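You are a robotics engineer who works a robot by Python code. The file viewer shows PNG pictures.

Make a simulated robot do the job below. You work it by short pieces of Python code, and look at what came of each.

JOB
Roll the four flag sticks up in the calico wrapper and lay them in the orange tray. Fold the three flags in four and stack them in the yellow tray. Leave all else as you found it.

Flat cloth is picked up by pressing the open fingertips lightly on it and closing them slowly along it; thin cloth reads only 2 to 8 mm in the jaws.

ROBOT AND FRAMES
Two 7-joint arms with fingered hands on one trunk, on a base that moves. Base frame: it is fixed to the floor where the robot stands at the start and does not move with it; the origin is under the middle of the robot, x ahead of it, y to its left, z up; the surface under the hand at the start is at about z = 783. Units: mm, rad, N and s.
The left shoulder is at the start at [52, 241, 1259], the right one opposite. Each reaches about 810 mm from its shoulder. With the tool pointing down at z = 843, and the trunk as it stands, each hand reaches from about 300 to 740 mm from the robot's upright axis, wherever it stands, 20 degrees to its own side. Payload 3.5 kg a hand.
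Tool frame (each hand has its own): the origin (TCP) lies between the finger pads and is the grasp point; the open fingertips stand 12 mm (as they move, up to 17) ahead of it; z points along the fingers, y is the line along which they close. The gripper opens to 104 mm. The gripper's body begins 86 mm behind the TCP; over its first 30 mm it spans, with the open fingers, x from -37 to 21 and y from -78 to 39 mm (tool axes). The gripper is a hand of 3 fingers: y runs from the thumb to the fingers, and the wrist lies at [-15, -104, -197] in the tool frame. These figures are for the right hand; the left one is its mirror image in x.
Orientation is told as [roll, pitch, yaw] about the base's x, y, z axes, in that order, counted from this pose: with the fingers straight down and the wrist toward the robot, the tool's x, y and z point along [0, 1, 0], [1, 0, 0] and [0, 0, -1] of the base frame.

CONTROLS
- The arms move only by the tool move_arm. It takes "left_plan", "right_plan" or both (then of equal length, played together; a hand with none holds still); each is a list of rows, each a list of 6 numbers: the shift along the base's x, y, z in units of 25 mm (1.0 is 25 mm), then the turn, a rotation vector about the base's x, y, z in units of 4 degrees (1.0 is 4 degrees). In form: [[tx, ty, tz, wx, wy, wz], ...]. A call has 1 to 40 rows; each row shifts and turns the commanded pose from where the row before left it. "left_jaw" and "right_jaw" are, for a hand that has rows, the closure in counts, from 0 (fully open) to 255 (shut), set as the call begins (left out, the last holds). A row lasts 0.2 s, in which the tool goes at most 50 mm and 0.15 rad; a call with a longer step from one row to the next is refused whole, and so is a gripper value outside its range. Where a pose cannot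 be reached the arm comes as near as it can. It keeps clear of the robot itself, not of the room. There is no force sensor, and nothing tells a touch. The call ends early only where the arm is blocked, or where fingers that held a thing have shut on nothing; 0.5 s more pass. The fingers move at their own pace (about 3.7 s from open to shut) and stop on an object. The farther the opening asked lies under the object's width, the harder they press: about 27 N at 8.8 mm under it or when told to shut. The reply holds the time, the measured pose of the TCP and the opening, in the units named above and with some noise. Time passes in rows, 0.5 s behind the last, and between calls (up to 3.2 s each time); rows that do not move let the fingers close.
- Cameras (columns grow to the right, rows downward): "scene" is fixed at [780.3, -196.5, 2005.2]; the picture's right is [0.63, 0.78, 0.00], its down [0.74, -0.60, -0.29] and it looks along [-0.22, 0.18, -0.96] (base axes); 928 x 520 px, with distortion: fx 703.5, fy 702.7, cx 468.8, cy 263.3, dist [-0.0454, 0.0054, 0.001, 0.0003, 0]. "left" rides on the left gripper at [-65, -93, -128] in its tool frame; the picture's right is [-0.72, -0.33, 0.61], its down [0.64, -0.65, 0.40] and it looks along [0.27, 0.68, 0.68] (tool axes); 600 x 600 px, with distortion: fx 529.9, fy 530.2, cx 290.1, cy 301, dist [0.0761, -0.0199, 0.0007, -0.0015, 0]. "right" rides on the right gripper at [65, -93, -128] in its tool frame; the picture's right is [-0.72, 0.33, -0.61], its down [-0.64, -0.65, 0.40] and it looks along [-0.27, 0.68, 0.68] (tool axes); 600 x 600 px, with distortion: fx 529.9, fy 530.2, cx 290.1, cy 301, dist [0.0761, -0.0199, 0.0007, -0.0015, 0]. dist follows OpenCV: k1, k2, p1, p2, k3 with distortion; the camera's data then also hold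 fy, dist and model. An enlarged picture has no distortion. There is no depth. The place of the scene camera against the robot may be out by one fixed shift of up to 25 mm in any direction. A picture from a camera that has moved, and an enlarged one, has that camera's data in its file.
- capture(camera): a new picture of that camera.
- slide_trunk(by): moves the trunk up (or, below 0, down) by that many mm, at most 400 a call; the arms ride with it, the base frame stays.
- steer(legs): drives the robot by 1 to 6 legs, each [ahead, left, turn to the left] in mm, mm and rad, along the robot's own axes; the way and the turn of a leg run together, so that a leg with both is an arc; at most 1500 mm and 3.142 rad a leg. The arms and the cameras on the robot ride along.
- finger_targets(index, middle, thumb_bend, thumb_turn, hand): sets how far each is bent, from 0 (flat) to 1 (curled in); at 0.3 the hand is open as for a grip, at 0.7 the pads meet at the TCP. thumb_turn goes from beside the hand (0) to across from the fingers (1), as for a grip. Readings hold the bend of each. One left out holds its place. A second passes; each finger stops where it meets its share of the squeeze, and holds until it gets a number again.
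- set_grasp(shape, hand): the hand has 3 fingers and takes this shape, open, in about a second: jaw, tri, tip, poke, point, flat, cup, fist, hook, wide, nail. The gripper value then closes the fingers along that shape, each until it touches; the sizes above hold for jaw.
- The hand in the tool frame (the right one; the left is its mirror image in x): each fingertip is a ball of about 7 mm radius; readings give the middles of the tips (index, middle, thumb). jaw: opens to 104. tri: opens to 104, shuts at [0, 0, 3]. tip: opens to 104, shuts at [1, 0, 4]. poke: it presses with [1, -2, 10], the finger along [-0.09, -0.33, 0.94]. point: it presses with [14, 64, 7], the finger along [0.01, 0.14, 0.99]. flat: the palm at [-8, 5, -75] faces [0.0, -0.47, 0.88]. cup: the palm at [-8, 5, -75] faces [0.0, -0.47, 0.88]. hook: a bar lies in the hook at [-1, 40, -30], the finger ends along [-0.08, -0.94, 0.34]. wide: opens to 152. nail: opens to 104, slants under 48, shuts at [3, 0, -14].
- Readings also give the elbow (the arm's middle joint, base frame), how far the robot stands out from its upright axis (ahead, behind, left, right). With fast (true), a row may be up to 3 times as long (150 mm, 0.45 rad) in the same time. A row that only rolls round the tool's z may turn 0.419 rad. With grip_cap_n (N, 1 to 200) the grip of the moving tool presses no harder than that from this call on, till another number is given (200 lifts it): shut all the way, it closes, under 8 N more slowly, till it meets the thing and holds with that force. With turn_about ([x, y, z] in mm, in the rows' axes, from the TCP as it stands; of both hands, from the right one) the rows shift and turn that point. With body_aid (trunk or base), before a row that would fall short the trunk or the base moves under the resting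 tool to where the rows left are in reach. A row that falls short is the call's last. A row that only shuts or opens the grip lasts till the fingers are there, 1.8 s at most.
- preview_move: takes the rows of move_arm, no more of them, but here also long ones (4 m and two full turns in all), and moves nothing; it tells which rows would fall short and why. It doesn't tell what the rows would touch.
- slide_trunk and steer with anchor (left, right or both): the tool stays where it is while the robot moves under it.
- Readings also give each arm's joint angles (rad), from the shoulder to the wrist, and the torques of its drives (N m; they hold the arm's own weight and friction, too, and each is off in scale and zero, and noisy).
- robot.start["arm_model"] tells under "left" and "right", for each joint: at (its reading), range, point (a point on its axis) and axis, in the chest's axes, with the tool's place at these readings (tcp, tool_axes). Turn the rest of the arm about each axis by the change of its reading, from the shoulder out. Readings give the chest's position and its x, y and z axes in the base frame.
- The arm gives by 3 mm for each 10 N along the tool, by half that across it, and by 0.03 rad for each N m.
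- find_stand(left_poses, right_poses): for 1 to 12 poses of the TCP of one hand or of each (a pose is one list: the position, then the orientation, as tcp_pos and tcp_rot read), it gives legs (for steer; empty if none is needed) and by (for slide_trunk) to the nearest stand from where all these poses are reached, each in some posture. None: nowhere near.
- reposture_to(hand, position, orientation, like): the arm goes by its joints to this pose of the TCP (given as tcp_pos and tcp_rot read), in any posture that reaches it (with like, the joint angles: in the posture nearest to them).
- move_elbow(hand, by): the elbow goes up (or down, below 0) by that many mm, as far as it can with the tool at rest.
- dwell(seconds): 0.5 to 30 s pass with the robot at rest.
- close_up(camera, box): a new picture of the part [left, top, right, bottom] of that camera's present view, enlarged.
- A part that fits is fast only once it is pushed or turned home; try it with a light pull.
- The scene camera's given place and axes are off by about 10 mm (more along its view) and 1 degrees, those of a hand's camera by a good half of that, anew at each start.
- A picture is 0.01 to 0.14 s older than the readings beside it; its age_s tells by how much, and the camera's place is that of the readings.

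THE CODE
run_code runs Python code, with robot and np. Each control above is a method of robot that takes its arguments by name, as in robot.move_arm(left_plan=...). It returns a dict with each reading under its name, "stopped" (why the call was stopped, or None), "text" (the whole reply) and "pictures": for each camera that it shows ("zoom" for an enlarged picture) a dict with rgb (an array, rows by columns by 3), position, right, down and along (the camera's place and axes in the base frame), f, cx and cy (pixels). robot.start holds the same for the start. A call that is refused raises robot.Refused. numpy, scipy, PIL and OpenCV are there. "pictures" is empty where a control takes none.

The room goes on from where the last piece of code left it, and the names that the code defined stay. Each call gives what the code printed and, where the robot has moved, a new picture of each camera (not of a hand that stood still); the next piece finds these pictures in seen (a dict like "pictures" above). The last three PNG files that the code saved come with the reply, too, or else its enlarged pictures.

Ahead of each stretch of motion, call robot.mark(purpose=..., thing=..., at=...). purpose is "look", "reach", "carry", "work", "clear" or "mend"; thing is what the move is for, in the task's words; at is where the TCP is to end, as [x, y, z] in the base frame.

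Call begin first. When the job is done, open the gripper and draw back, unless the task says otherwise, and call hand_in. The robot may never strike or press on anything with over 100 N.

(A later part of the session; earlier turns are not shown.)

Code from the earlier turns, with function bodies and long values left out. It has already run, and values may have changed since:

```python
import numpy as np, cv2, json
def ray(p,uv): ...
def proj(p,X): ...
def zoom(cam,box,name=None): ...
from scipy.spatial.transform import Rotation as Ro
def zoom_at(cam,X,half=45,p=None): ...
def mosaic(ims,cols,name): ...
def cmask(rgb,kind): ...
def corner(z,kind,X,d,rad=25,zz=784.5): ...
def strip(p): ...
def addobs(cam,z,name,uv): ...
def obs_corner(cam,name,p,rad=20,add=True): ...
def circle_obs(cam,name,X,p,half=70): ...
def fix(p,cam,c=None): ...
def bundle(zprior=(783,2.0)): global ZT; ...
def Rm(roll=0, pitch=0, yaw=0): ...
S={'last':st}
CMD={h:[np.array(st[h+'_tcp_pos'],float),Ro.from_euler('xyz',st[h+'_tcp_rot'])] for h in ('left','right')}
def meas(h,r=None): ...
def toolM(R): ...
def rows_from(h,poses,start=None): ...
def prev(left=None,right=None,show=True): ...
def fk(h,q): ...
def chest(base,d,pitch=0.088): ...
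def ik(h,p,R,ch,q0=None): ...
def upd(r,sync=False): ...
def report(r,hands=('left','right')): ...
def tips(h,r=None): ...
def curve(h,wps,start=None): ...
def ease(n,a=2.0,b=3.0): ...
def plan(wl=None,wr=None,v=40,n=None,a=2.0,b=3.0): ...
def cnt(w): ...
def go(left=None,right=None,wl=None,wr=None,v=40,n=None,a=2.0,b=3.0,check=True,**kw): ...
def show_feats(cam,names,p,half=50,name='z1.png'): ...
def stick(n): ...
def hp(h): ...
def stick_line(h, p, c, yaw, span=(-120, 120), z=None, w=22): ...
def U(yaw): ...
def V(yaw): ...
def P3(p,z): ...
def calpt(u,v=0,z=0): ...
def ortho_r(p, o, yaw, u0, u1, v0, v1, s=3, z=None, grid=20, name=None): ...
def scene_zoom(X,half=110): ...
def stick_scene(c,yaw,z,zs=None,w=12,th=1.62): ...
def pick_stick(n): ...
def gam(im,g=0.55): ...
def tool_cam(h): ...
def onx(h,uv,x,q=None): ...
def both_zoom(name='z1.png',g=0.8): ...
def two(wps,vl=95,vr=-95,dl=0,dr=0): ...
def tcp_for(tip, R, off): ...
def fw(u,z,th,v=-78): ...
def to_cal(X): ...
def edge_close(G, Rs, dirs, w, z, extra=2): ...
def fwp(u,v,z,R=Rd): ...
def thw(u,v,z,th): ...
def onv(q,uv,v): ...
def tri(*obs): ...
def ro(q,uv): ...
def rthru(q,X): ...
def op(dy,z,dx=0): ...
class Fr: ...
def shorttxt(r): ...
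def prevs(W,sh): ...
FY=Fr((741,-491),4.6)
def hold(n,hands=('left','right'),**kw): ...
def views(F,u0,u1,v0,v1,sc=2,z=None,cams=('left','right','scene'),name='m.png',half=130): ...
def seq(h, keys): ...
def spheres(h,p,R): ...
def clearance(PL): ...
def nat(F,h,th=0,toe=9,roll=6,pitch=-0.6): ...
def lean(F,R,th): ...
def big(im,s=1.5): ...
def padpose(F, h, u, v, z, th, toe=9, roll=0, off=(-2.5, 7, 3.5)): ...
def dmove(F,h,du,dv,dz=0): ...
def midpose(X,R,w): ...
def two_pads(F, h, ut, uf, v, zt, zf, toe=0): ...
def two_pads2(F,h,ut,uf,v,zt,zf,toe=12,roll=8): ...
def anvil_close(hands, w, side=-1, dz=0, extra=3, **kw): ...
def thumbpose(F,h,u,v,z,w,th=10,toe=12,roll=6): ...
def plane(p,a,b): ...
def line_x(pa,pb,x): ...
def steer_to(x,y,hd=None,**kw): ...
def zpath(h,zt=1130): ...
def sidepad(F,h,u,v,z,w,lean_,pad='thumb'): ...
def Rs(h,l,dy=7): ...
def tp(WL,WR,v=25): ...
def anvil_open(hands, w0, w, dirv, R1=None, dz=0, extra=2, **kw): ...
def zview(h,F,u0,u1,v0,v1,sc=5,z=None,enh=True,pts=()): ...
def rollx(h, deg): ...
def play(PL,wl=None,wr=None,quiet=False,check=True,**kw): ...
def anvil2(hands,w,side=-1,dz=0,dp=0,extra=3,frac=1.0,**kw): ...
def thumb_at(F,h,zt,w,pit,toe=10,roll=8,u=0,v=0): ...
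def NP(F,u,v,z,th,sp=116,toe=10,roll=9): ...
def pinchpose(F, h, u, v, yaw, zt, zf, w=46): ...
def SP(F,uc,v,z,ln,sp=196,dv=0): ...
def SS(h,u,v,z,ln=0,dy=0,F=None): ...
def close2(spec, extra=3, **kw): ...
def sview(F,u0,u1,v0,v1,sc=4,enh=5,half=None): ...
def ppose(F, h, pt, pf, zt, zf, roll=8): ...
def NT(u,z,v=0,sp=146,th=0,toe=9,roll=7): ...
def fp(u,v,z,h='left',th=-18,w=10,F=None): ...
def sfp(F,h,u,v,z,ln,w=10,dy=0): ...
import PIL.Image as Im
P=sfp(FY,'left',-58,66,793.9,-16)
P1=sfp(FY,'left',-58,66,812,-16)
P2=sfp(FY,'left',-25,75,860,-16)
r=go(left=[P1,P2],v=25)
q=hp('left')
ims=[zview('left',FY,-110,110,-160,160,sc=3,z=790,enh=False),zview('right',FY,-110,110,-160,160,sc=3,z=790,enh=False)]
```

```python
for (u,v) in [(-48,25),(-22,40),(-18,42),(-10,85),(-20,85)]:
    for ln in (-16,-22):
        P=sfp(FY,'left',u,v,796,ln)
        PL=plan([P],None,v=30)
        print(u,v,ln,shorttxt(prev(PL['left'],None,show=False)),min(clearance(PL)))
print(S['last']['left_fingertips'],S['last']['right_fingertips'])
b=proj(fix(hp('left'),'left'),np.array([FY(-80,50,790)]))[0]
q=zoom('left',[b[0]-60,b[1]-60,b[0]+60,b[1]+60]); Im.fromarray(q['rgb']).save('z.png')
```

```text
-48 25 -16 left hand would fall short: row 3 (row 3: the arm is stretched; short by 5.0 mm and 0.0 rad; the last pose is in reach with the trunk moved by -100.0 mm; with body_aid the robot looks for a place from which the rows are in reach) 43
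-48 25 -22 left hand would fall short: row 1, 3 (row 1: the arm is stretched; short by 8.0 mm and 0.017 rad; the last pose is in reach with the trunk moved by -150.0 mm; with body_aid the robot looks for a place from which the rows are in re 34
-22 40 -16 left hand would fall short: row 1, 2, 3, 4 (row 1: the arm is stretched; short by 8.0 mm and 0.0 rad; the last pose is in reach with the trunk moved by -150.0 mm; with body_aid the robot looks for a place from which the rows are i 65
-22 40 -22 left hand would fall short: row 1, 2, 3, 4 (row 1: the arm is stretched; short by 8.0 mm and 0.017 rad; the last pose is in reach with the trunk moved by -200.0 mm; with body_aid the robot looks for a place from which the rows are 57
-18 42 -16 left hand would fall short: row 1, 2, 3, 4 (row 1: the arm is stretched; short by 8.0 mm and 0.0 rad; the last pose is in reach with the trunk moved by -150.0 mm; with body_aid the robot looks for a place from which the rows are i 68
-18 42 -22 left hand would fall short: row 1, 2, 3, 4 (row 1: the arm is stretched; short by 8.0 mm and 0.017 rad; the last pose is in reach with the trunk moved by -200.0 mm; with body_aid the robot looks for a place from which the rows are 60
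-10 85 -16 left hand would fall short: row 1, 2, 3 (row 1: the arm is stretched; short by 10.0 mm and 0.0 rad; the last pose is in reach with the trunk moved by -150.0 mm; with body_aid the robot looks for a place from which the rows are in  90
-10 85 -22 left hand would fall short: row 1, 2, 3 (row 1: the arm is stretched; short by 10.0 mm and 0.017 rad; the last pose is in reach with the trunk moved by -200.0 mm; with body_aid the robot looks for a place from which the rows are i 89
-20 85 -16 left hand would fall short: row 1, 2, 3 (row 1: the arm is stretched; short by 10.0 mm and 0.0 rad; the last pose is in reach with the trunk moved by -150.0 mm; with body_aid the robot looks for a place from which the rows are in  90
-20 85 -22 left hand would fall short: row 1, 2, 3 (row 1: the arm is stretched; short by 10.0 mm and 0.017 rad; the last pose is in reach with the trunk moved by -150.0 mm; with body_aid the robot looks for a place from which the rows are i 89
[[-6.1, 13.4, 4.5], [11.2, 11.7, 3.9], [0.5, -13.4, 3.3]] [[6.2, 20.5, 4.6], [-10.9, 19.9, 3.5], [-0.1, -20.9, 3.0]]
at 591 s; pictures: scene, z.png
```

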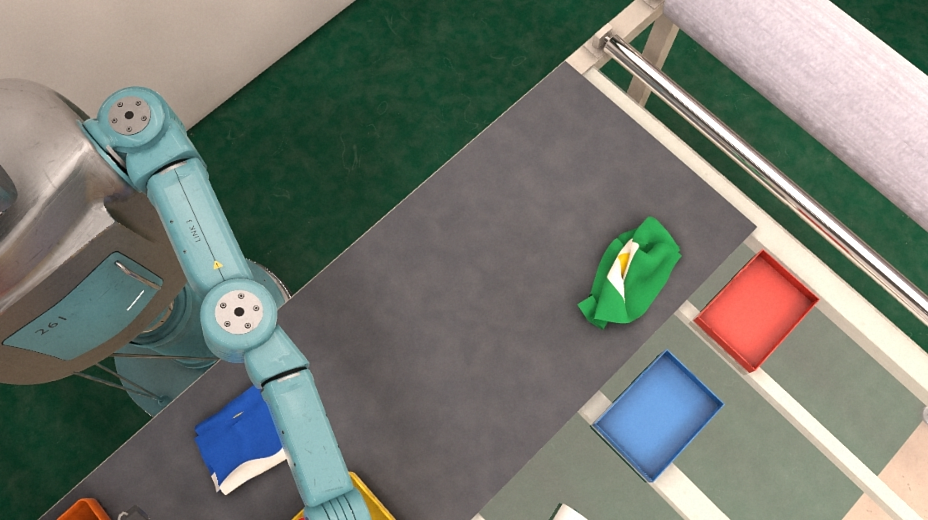

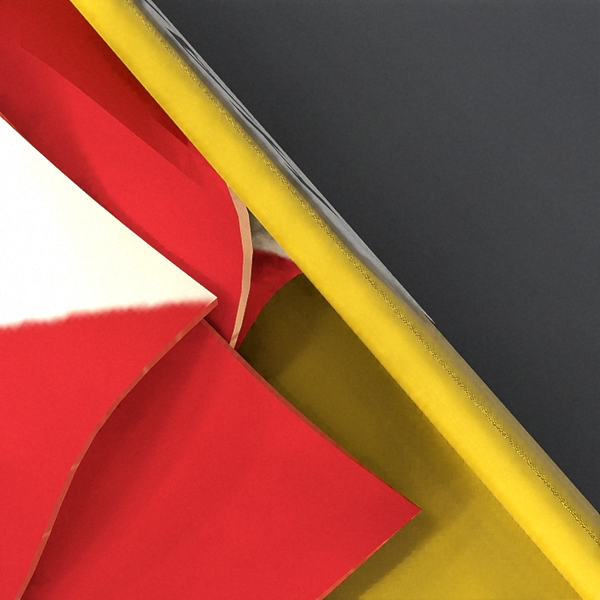

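```python
PRa=fp(-45,12,825,h='right',th=-16); PRb=fp(-45,12,796.6,h='right',th=-16)
PLa=sfp(FY,'left',-50,150,885,-16)
PL,n,t,c=tp([PLa],[PRa,PRb],v=28); print(n,t,c,clearance(PL))
if t=='OK' and c>5:
    robot.mark(purpose='work',thing='red flag: slide it off the tray wall',at=[float(x) for x in PRb[0]])
    r=play(PL,wr=10)
    print(r['right_fingertips'],[FY.inv(t).round(1) for t in tips('right')])
```

```text
9 OK 44 [83, 71, 58, 47, 44, 48, 48, 49, 49]
left t=593.1 [ 675.7 -335.5  891.2] rpy [  0.1  16.1 -85.4] err [-0.1 -0.3 -0.8] w 8.4 tips [[670.6, -347.6, 883.1], [687.7, -344.7, 884.2], [675.1, -321.7, 891.7]] elbow [431.0, -177.0, 1096.0]
right t=593.1 [ 685.7 -483.7  804.5] rpy [11.4 15.7 13. ] err [ 1.1 -0.4  0.8] w 10.4 tips [[694.9, -474.5, 799.0], [696.9, -491.1, 796.5], [672.8, -486.2, 805.3]] elbow [465.0, -756.0, 1033.0]
[[6.3, 12.1, 3.6], [-10.6, 11.1, 3.2], [-0.1, -12.9, 2.8]] [array([-44.6,  20.1, 799. ]), array([-43.9,   3.4, 796.5]), array([-67.6,  10.2, 805.3])]
at 593 s; pictures: scene, right, left
```

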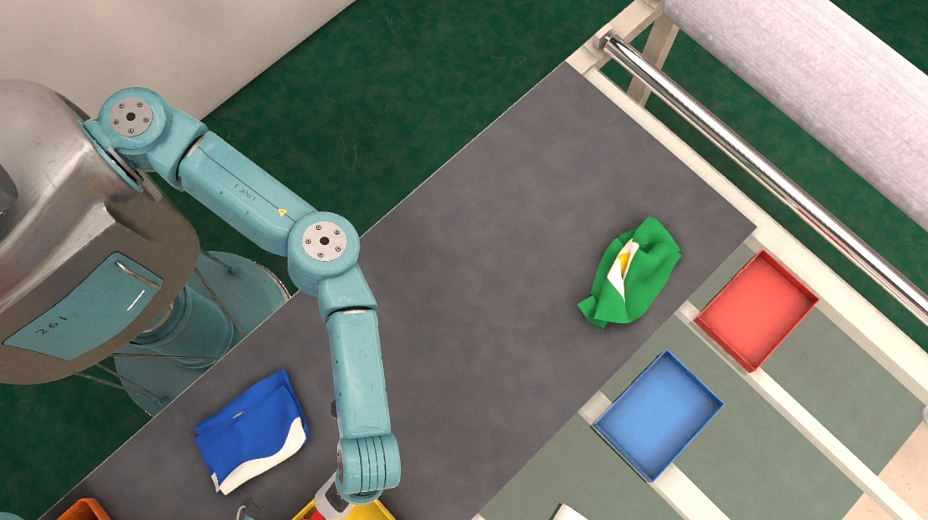

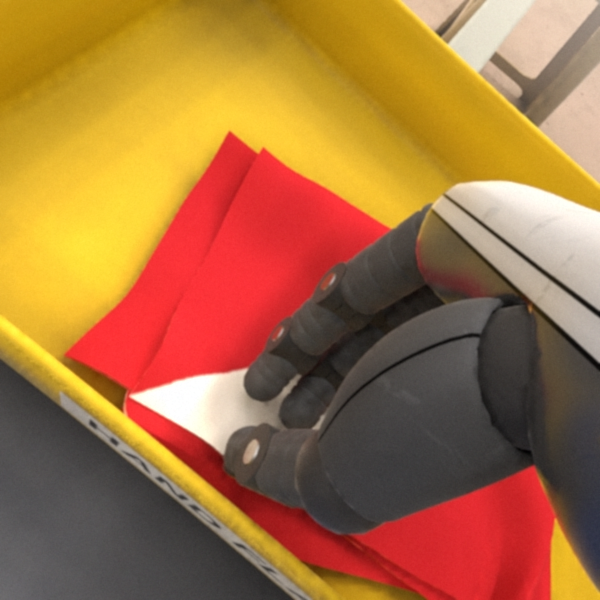

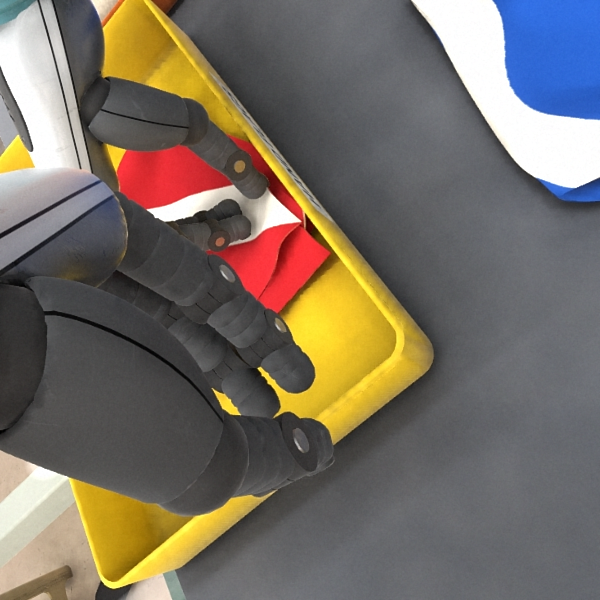

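```python
P=fp(-23,22,795.8,h='right',th=-16)
r=go(right=[P],v=7)
print(r['right_fingertips'],[FY.inv(t).round(1) for t in tips('right')])
ims=[zview('left',FY,-110,110,-140,140,sc=3,z=790,enh=False),zview('right',FY,-110,110,-140,140,sc=3,z=790,enh=False)]
mosaic(ims,2,'m.png')
```

```text
right t=594.6 [ 706.1 -471.9  804.1] rpy [11.3 15.8 13. ] err [ 0.4 -0.4  1.2] w 10.6 tips [[715.3, -462.7, 798.6], [717.3, -479.3, 796.1], [693.2, -474.4, 805.0]] elbow [467.0, -724.0, 1040.0]
[[6.3, 12.1, 3.6], [-10.6, 11.1, 3.2], [-0.1, -12.9, 2.8]] [array([-23.4,  30.3, 798.6]), array([-22.7,  13.5, 796.1]), array([-46.3,  20.4, 805. ])]
at 595 s; pictures: scene, right, m.png
```

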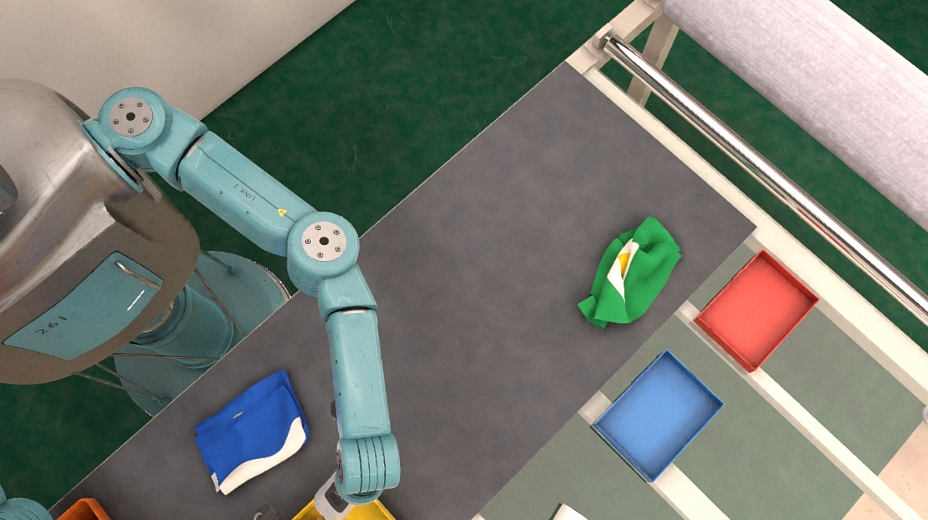

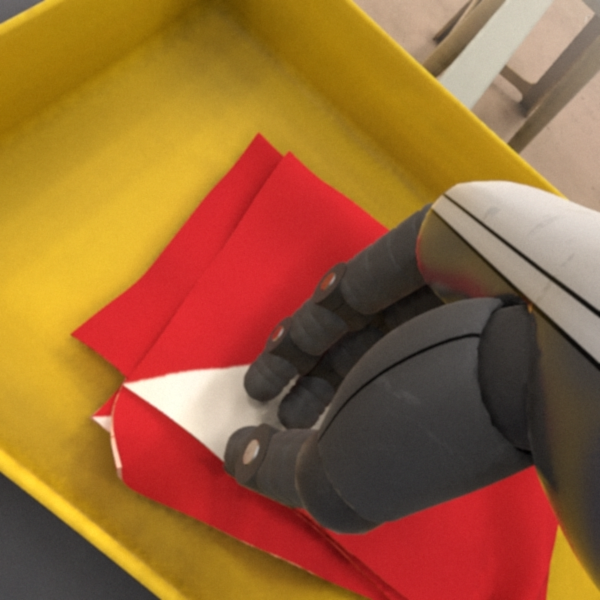

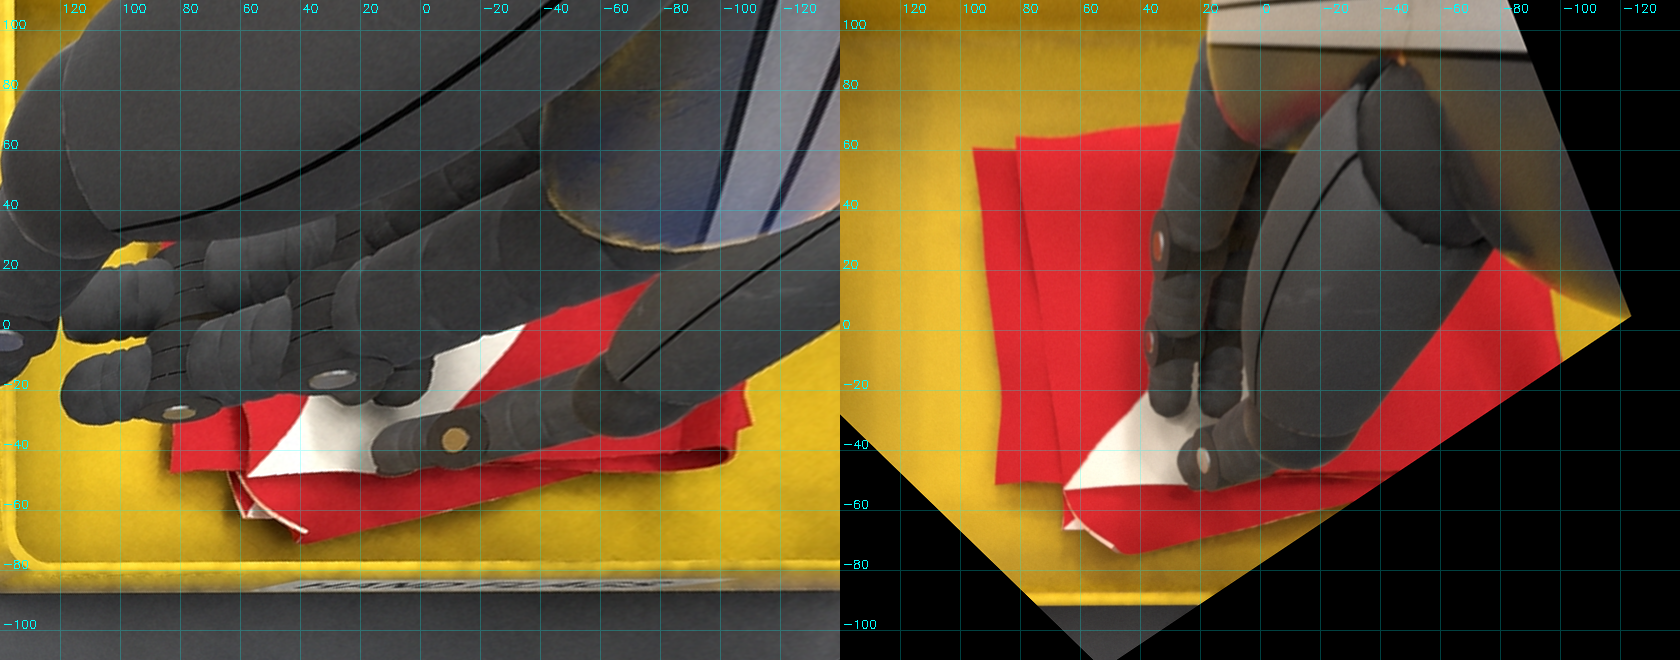

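```python
ims=[]
for h in ('left','right'):
    b=proj(fix(hp(h),h),np.array([FY(-60,55,790)]))[0]
    s=45 if h=='left' else 75
    q=zoom(h,[max(0,b[0]-s),b[1]-s,b[0]+s,min(600,b[1]+s)]); ims.append(cv2.resize(q['rgb'],(900,900),interpolation=cv2.INTER_CUBIC))
mosaic(ims,2,'z.png')
print(FY.inv(hp('left')['position']),FY.inv(hp('right')['position']))
```

```text
[-117.73023827  213.83061286 1040.        ] [-89.79724921  52.27001085 963.        ]
at 595 s; pictures: z.png
```

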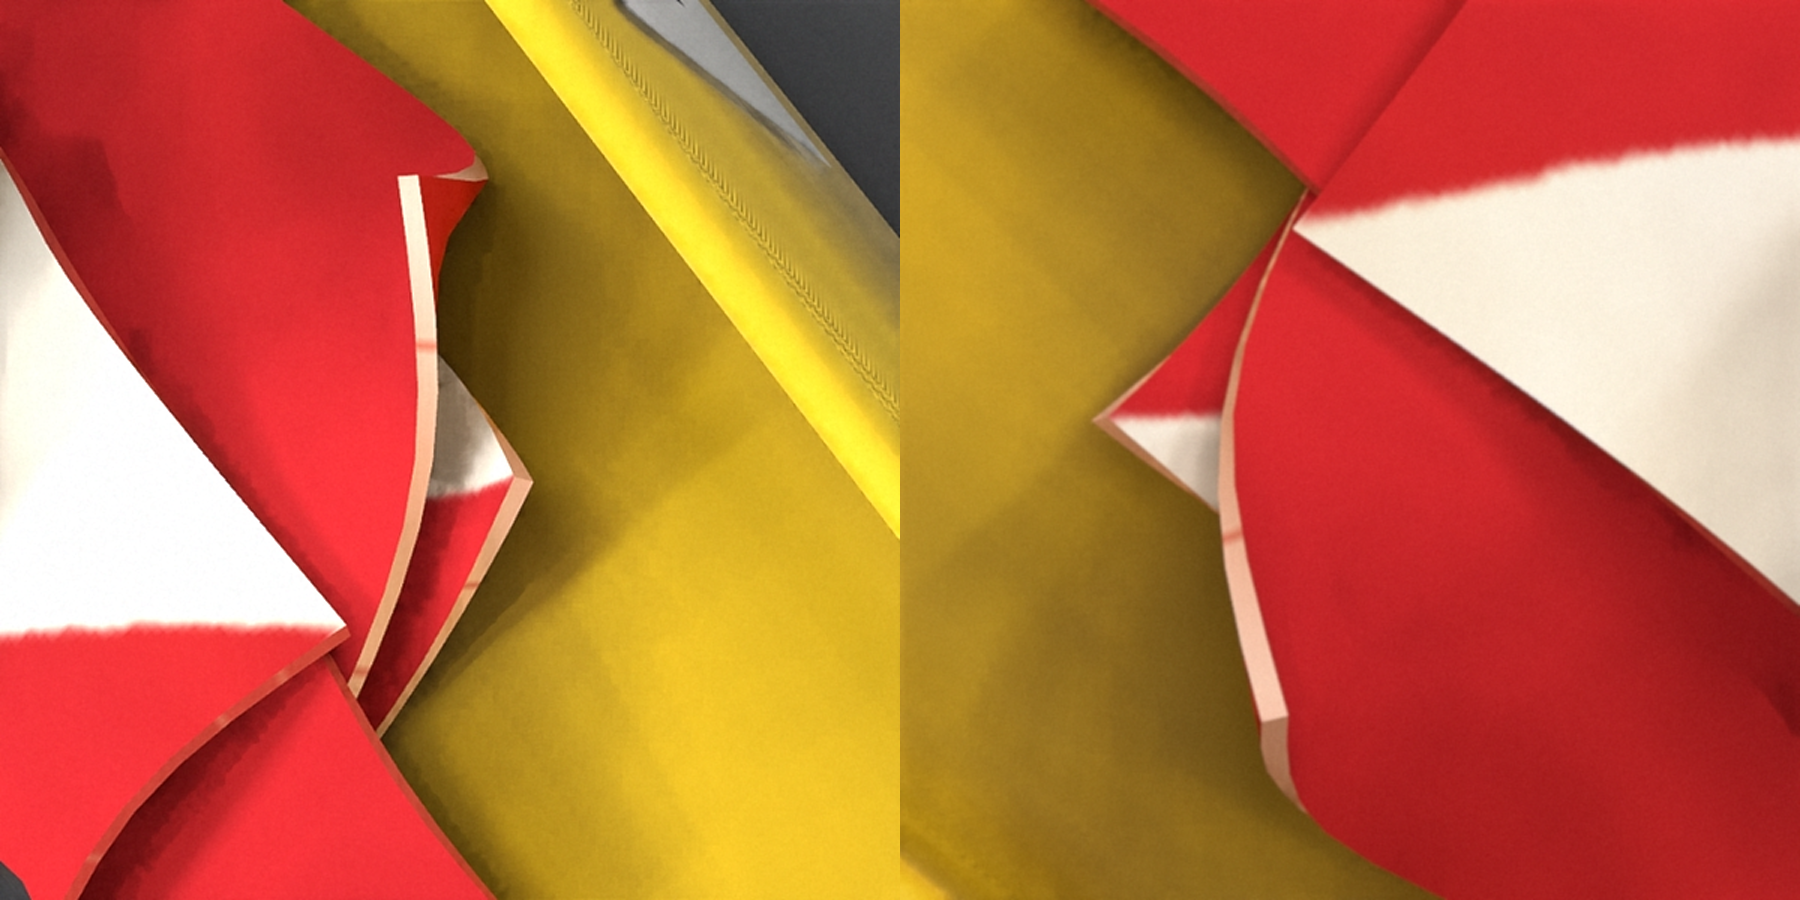

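```python
Z={}
for h in ('left','right'):
    b=proj(fix(hp(h),h),np.array([FY(-60,55,790)]))[0]
    s=45 if h=='left' else 75
    Z[h]=fix(zoom(h,[max(0,b[0]-s),b[1]-s,b[0]+s,min(600,b[1]+s)]),h); print(Z[h]['rgb'].shape)
```

```text
(600, 600, 3)
(600, 600, 3)
at 595 s; pictures: 1335_zoom.png, 1337_zoom.png
```

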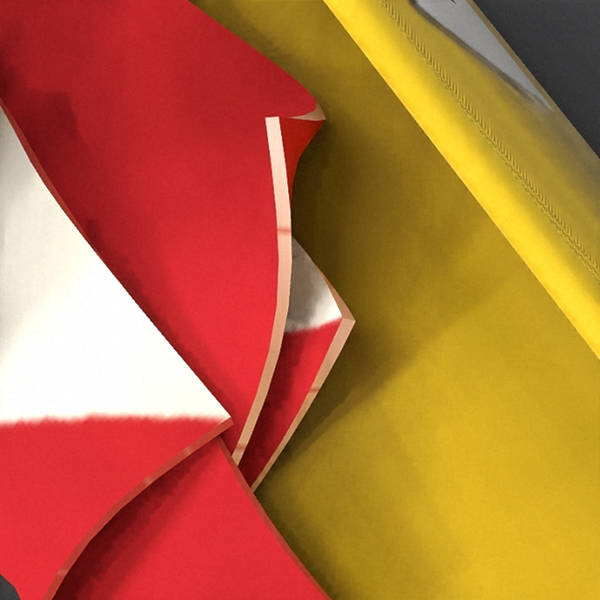

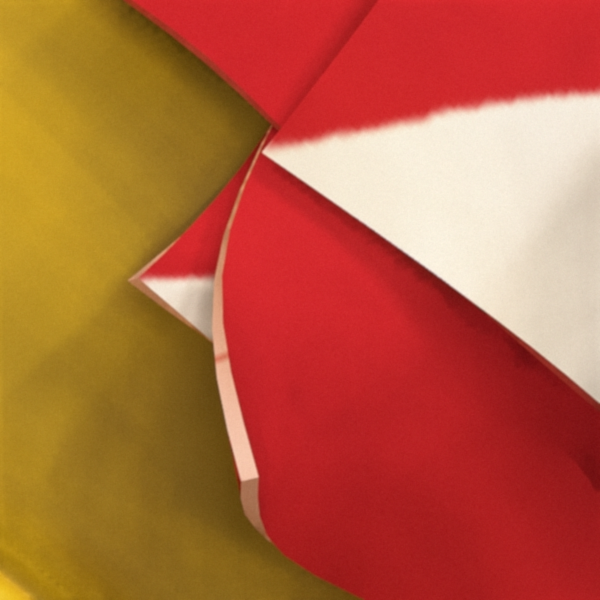

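```python
def tri2(a,b,Zl=None,Zr=None):
    Zl=Zl or Z['left']; Zr=Zr or Z['right']
    return tri((np.array(Zl['position']),ray(Zl,a)[0]),(np.array(Zr['position']),ray(Zr,b)[0]))
for n,a,b in [('L1',(232,420),(262,152)),('L3',(272,118),(249,478)),('L4',(350,320),(133,280)),('L3mid',(285,231),(222,357)),('L3b',(322,118),(262,535))]:
    X,e=tri2(a,b); print(n,FY.inv(X).round(1),round(e,1))
```

```text
L1 [-53.5  64.9 800.4] 1.6
L3 [-72.2  49.8 806.5] 1.4
L4 [-66.3  65.4 800.5] 1.5
L3mid [-66.9  56.8 803.6] 1.4
L3b [-73.6  46.2 796.3] 1.5
at 595 s; pictures: none, as the robot has not moved
```

```python
WL=[sfp(FY,'left',-52,60,850,-16),sfp(FY,'left',-54,39,812,-14),sfp(FY,'left',-56,40,804,-14)]
PRa=fp(-23,22,815,h='right',th=-16); PRb=(FY(-85,-110,905),nat(FY,'right',0,8,7,0))
PLr=plan(None,[PRa,PRb],v=35)['right']; print(len(PLr))
PLl=plan(WL,None,v=25)['left']; print(len(PLl))
k=3
PL={'left':[tuple(CMD['left'])]*k+PLl,'right':PLr}
n=max(len(v) for v in PL.values()); PL={h:list(v)+[v[-1]]*(n-len(v)) for h,v in PL.items()}
print(shorttxt(prev(PL['left'],PL['right'],show=False)),clearance(PL))
```

```text
9
9
OK [31, 33, 53, 79, 87, 89, 90, 86, 79, 77, 76, 77]
at 595 s; pictures: scene
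```

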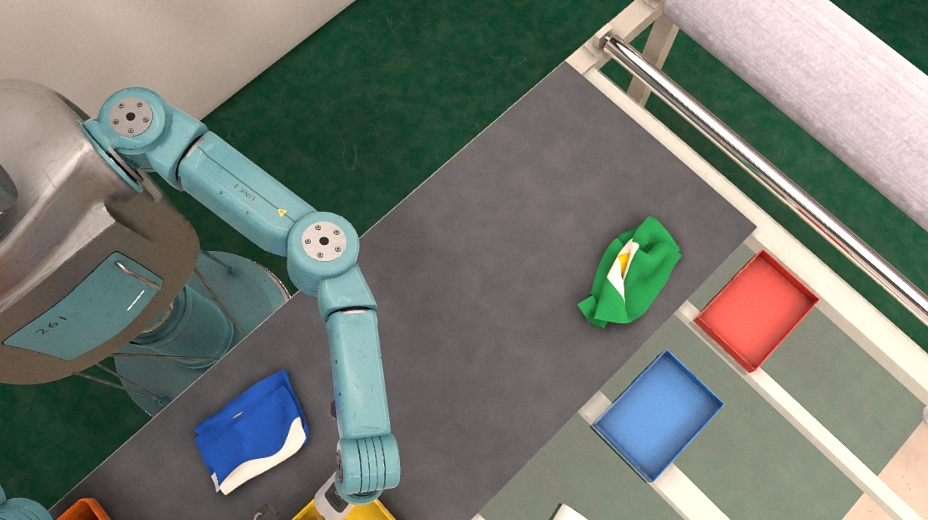

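```python
robot.mark(purpose='work',thing='red flag: lay the curled corner flat',at=[float(x) for x in WL[-1][0]])
r=play(PL)
print([FY.inv(t).round(1) for t in tips('left')])
ims=[zview('left',FY,-110,110,-140,140,sc=3,z=792,enh=False),zview('right',FY,-110,110,-140,140,sc=3,z=792,enh=False)]
mosaic(ims,2,'m.png')
```

```text
left t=597.3 [ 678.5 -445.9  810. ] rpy [  0.1  13.9 -85.3] err [-0.1 -0.8 -0.6] w 8.4 tips [[673.4, -458.3, 802.4], [690.5, -455.4, 803.4], [677.9, -432.1, 810.0]] elbow [437.0, -274.0, 1060.0]
right t=597.3 [ 665.8 -608.   905.1] rpy [ 7.  -0.1 12.5] err [ 0.7 -0.5  0.1] w 11.0 tips [[676.2, -598.8, 902.3], [679.9, -615.3, 900.0], [653.2, -610.6, 902.3]] elbow [426.0, -905.0, 1064.0]
[array([-64.8,  38. , 802.4]), array([-47.5,  39.6, 803.4]), array([-58.2,  63.8, 810. ])]
at 597 s; pictures: scene, right, left, m.png
```

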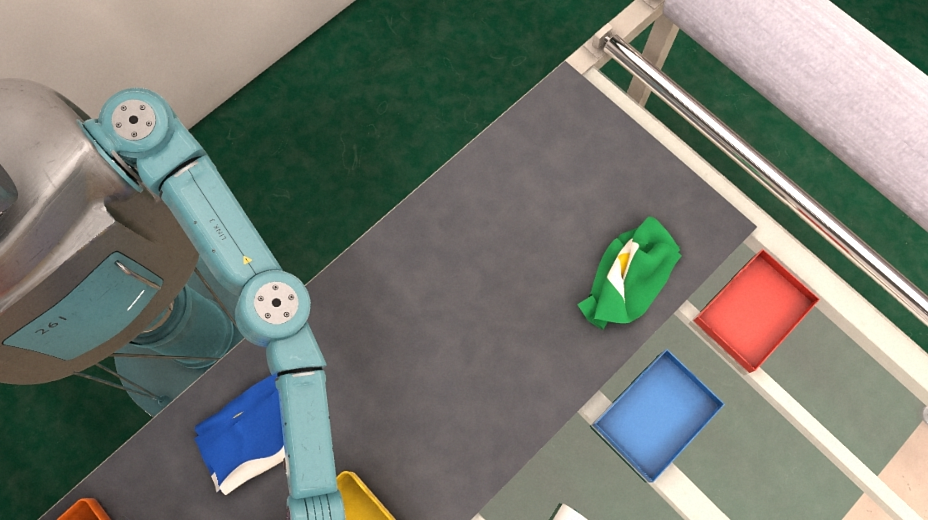

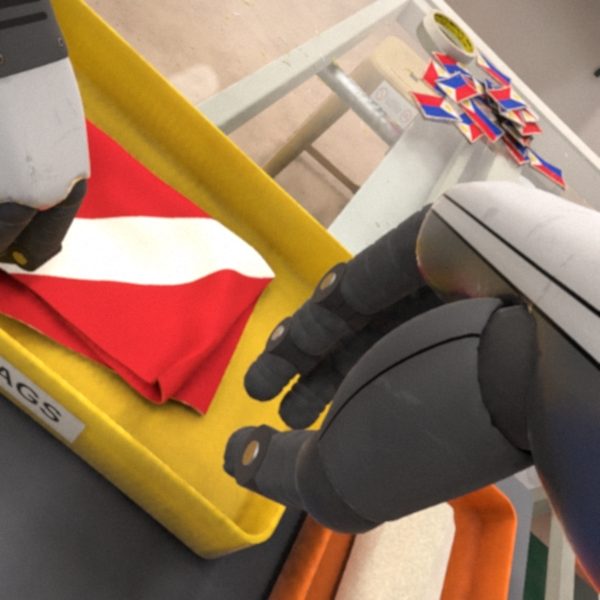

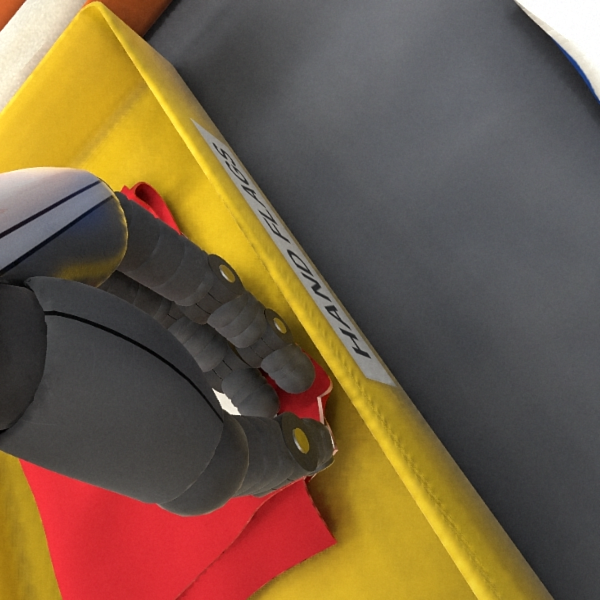

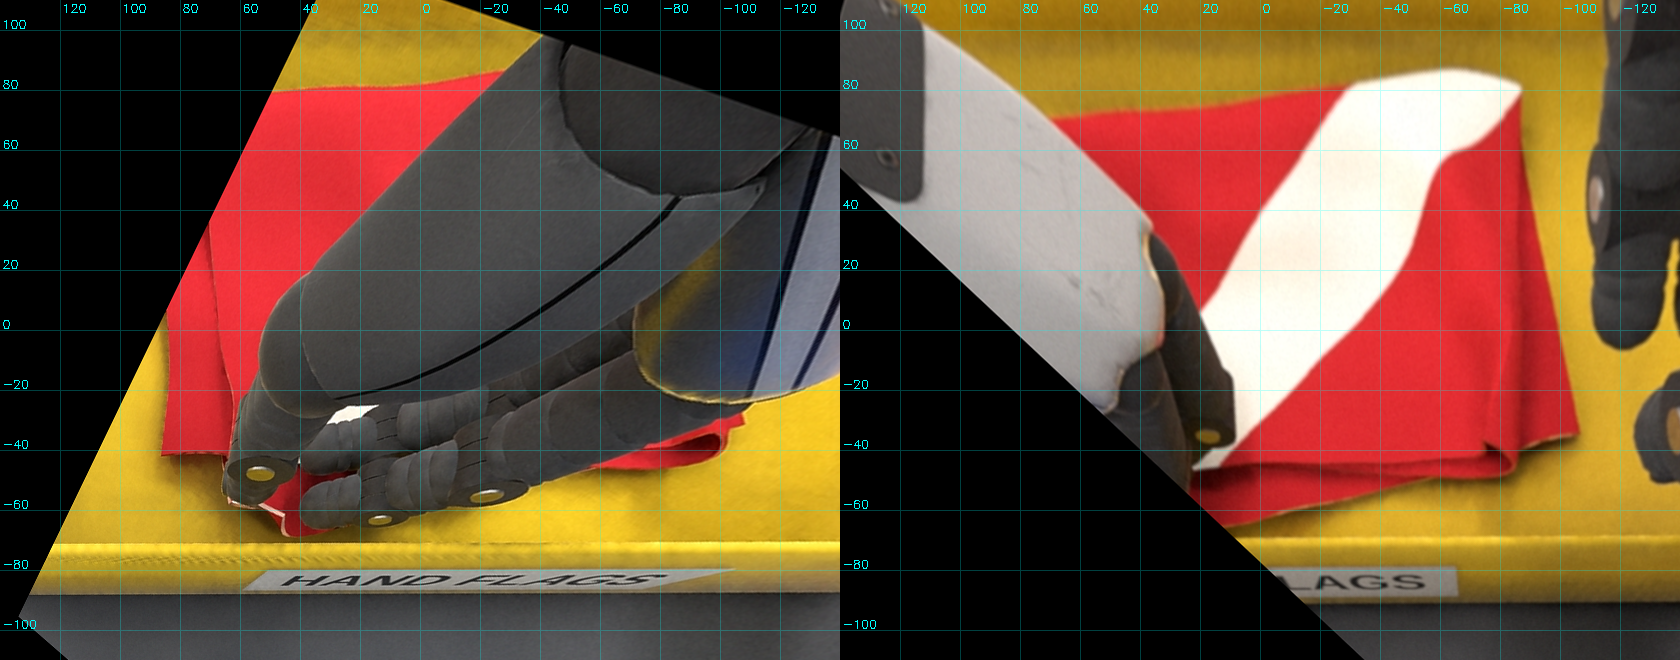

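```python
W=[sfp(FY,'left',-59,50,800,-14),sfp(FY,'left',-62,58,797.6,-14),sfp(FY,'left',-63,60,796.2,-14)]
PLl=plan(W,None,v=5)['left']; PLl=PLl+[PLl[-1]]*3
r=play({'left':PLl})
print(r['left_fingertips'],[FY.inv(t).round(1) for t in tips('left')])
q=hp('left'); Im.fromarray(q['rgb']).resize((900,900),Im.LANCZOS).save('l.png')
```

```text
left t=599.6 [ 671.2 -426.5  803.1] rpy [  0.2  13.8 -85.3] err [ 1.2 -0.7  0.3] w 9.8 tips [[666.0, -437.9, 797.1], [682.7, -435.5, 797.1], [670.6, -412.7, 803.1]] elbow [434.0, -244.0, 1054.0]
[[-6.1, 12.1, 3.2], [10.7, 11.1, 3.5], [0.5, -13.4, 3.3]] [array([-70.5,  58.9, 797.1]), array([-53.7,  60. , 797.1]), array([-63.9,  83.7, 803.1])]
at 600 s; pictures: scene, left, l.png
```

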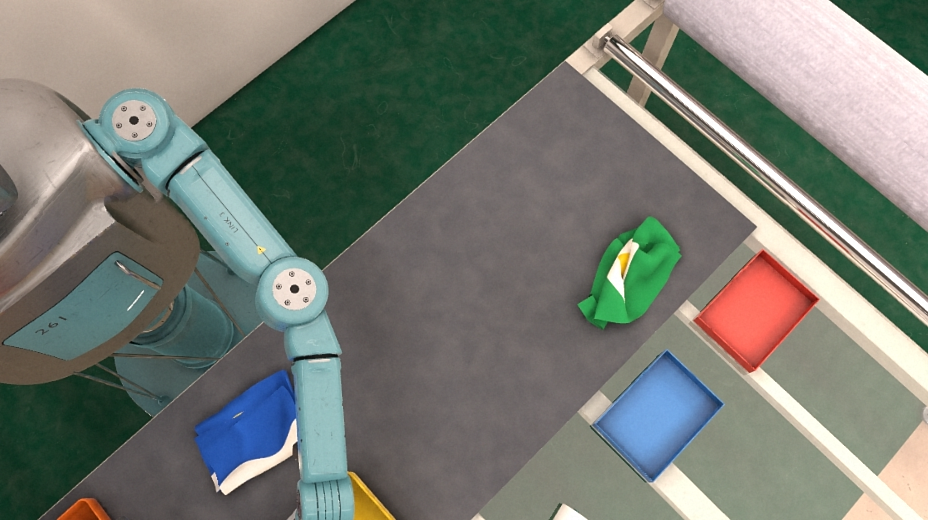

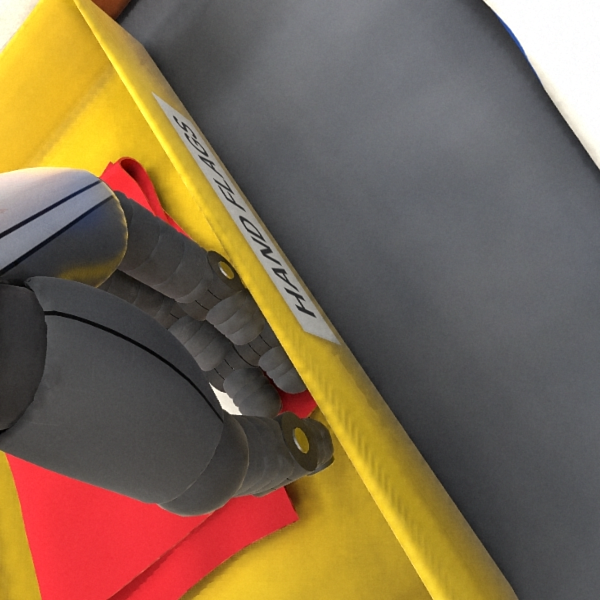

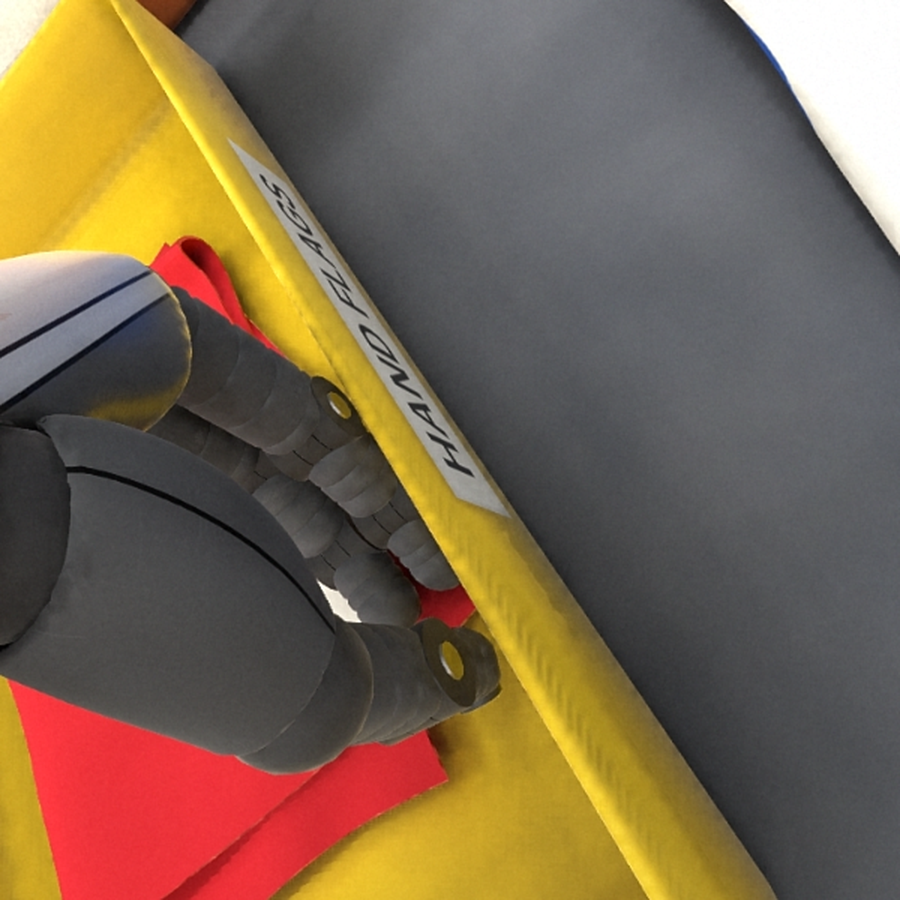

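```python
P1=sfp(FY,'left',-63,60,812,-14); P2=sfp(FY,'left',-40,85,885,-8)
robot.mark(purpose='clear',thing='red flag',at=[float(x) for x in P2[0]])
r=go(left=[P1,P2],v=28)
ims=[zview('left',FY,-110,110,-140,140,sc=3,z=792,enh=False),zview('right',FY,-110,110,-140,140,sc=3,z=792,enh=False)]
mosaic(ims,2,'m.png')
b=proj(fix(hp('left'),'left'),np.array([FY(-60,70,790)]))[0]
q=zoom('left',[b[0]-70,b[1]-70,b[0]+70,b[1]+70]); Im.fromarray(q['rgb']).save('z.png')
```

```text
left t=601.5 [ 691.6 -398.7  889.8] rpy [  0.1   8.3 -85.4] err [ 0.7 -0.3 -0.6] w 9.2 tips [[686.4, -410.7, 884.9], [703.3, -408.5, 883.6], [691.0, -385.0, 888.5]] elbow [440.0, -220.0, 1090.0]
at 601 s; pictures: scene, left, m.png, z.png
```

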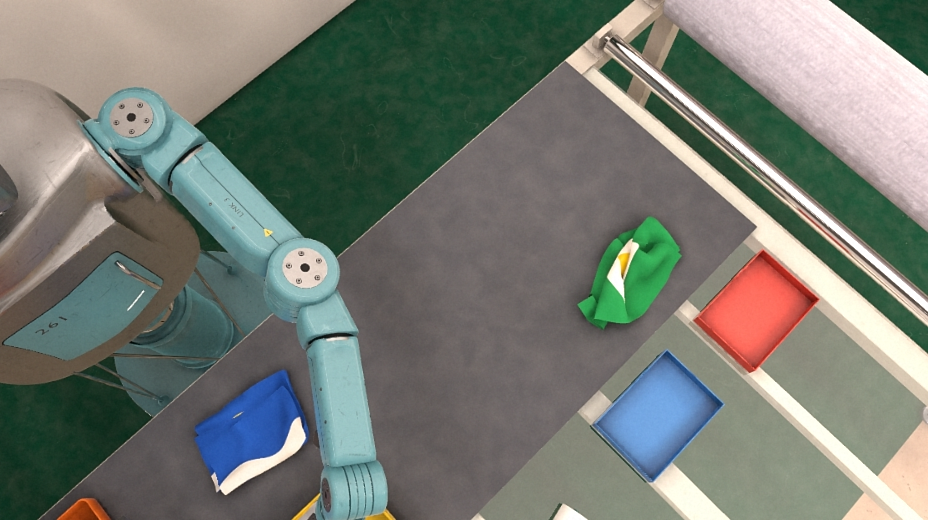

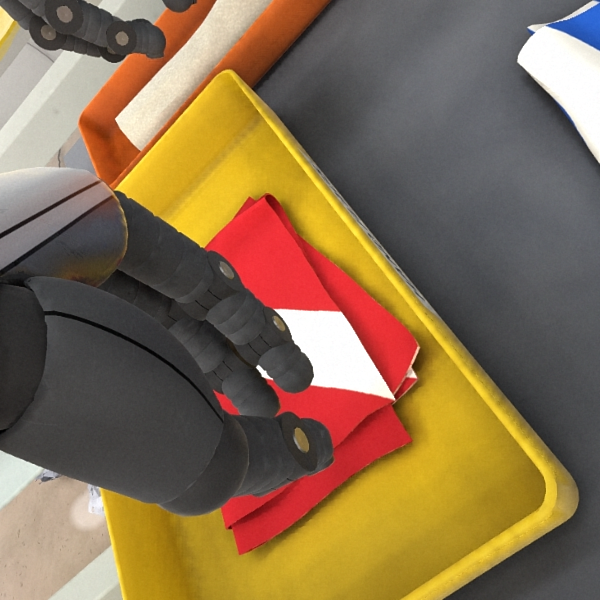

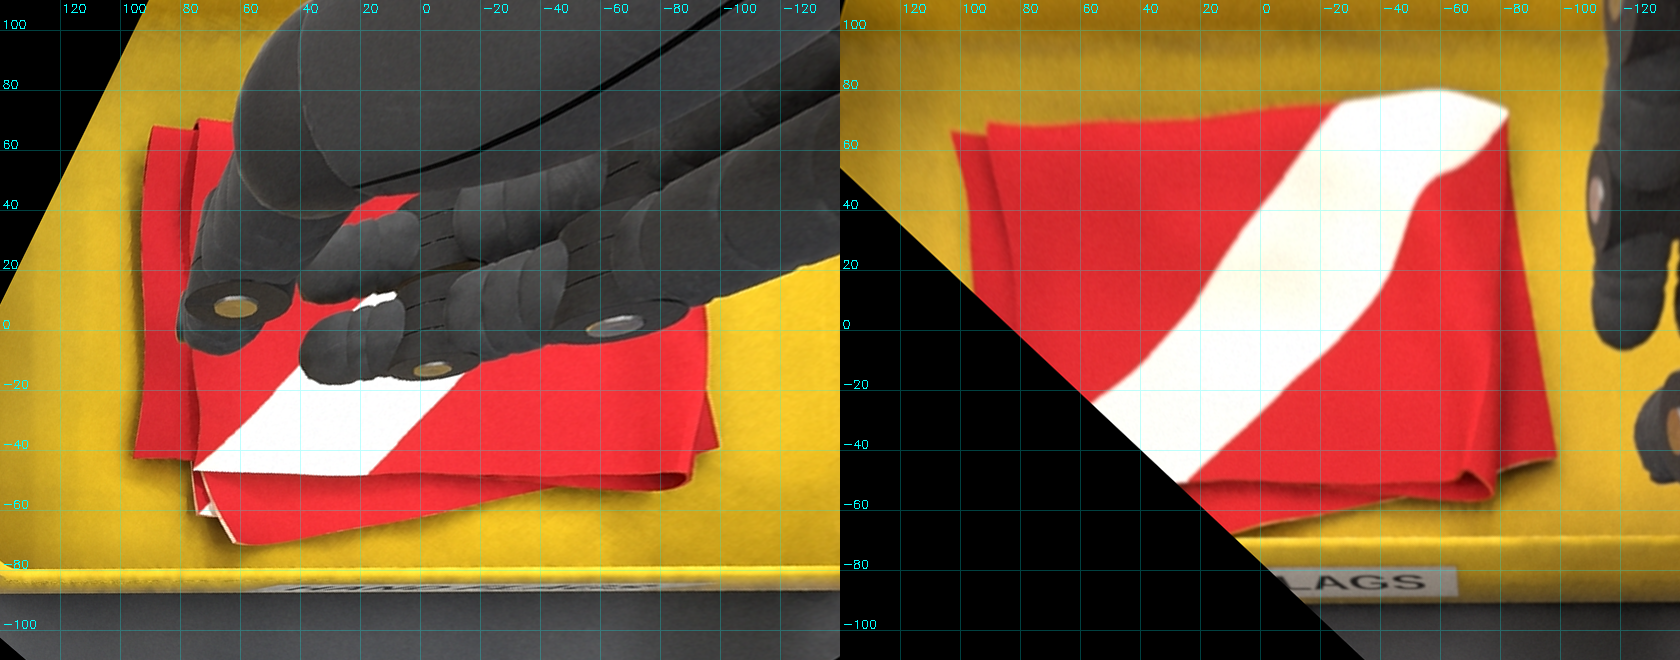

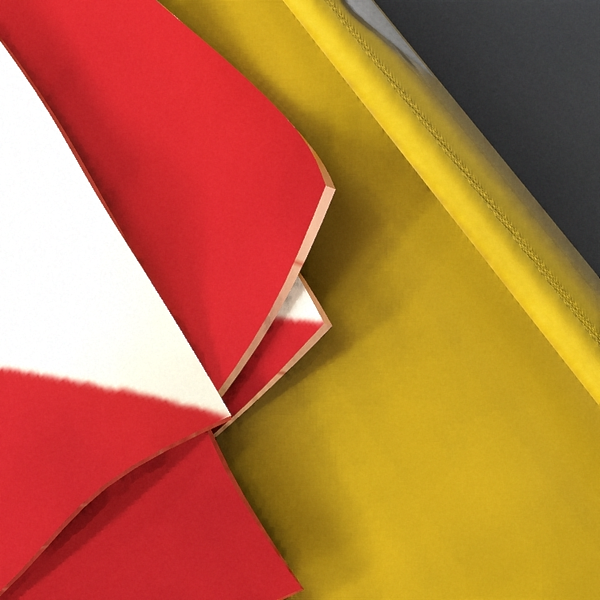

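```python
def lthumb(u,v,z,ln=16,F=None,dy=0):
    F=F or FY; R=Ro.from_rotvec([0,0,np.radians(dy)])*F.side('left',ln,0); return (tcp_for(F(u,v,z),R,(0.5,-13.4,3.3)),R)
def rthumb(u,v,z,w=100,pit=-6,toe=6,roll=10): return thumb_at(FY,'right',z,w,pit,toe=toe,roll=roll,u=u,v=v)
for v0,toe,roll,ln in [(25,6,10,16),(25,0,14,18),(32,0,16,20),(20,0,14,18)]:
    WR=[rthumb(-62,v0-10,850,toe=toe,roll=roll),rthumb(-65,v0,808,toe=toe,roll=roll)]
    WL=[lthumb(-30,90,850,ln),lthumb(-28,88,812,ln)]
    PL,n,t,c=tp(WL,WR,v=28); print(v0,toe,roll,n,t,clearance(PL))
    Pe={'left':[lthumb(-48,85,796,ln)],'right':[rthumb(-65,v0,797,toe=toe,roll=roll)]}; print(clearance(Pe))
    p,R=Pe['right'][0]; print([FY.inv(p+toolM(R)@np.array(o)).round(0) for o in [(6,57,3),(-11,57,4),(0,-57,2)]])
```

```text
25 6 10 10 left hand would fall short: row 9 (row 9: the arm is stretched; short by 8.0 mm and 0.0 rad; the last pose is in reach with the trunk moved by -100.0 mm; with body_aid the robot looks for a place from which the rows are in reach) [113, 97, 78, 60, 44, 31, 13, 5, 3, 3]
[-2]
[array([ 47.,  43., 810.]), array([ 49.,  26., 806.]), array([-65.,  25., 798.])]
25 0 14 10 left hand would fall short: row 9 (row 9: the arm is stretched; short by 7.0 mm and 0.0 rad; the last pose is in reach with the trunk moved by -100.0 mm; with body_aid the robot looks for a place from which the rows are in reach) [113, 100, 83, 67, 54, 38, 18, 11, 9, 8]
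[4]
[array([ 49.,  31., 811.]), array([ 49.,  15., 806.]), array([-65.,  25., 798.])]
32 0 16 10 left hand would fall short: row 9 (row 9: the arm is stretched; short by 13.0 mm and 0.0 rad; the last pose is in reach with the trunk moved by -100.0 mm; with body_aid the robot looks for a place from which the rows are in reach) [113, 100, 82, 65, 52, 35, 13, 6, 4, 4]
[-1]
[array([ 48.,  38., 811.]), array([ 49.,  22., 805.]), array([-65.,  32., 798.])]
20 0 14 10 left hand would fall short: row 9 (row 9: the arm is stretched; short by 7.0 mm and 0.0 rad; the last pose is in reach with the trunk moved by -100.0 mm; with body_aid the robot looks for a place from which the rows are in reach) [114, 101, 84, 69, 57, 42, 22, 15, 13, 13]
[9]
[array([ 49.,  26., 811.]), array([ 49.,  10., 806.]), array([-65.,  20., 798.])]
at 601 s; pictures: scene
```

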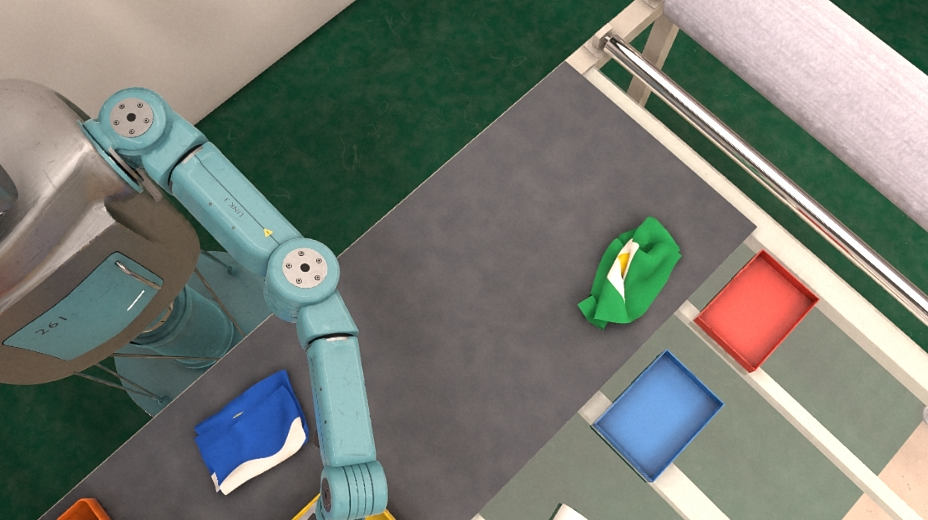

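```python
for v0,toe,roll,ln,dy,u0 in [(22,0,14,16,0,-35),(22,0,14,16,5,-34),(22,0,15,14,8,-33),(24,-4,16,16,6,-34)]:
    WR=[rthumb(-62,v0-10,850,toe=toe,roll=roll),rthumb(-65,v0,808,toe=toe,roll=roll)]
    WL=[lthumb(u0-3,90,850,ln,dy=dy),lthumb(u0,88,794,ln,dy=dy)]
    PL,n,t,c=tp(WL,WR,v=28); print(v0,toe,roll,n,t[:90],clearance(PL))
    Pe={'left':[lthumb(u0-20,86,796,ln,dy=dy)],'right':[rthumb(-65,v0,797,toe=toe,roll=roll)]}; print(clearance(Pe))
```

```text
22 0 14 10 left hand would fall short: row 10 (row 10: the arm is stretched; short by 5.0 mm and 0.0  [113, 100, 83, 67, 53, 34, 14, 8, 6, 6]
[8]
22 0 14 10 OK [113, 100, 83, 67, 54, 35, 15, 9, 7, 7]
[8]
22 0 15 10 OK [113, 100, 82, 65, 51, 33, 13, 7, 6, 6]
[7]
24 -4 16 10 OK [114, 101, 84, 69, 54, 36, 16, 10, 8, 8]
[8]
at 601 s; pictures: scene
```

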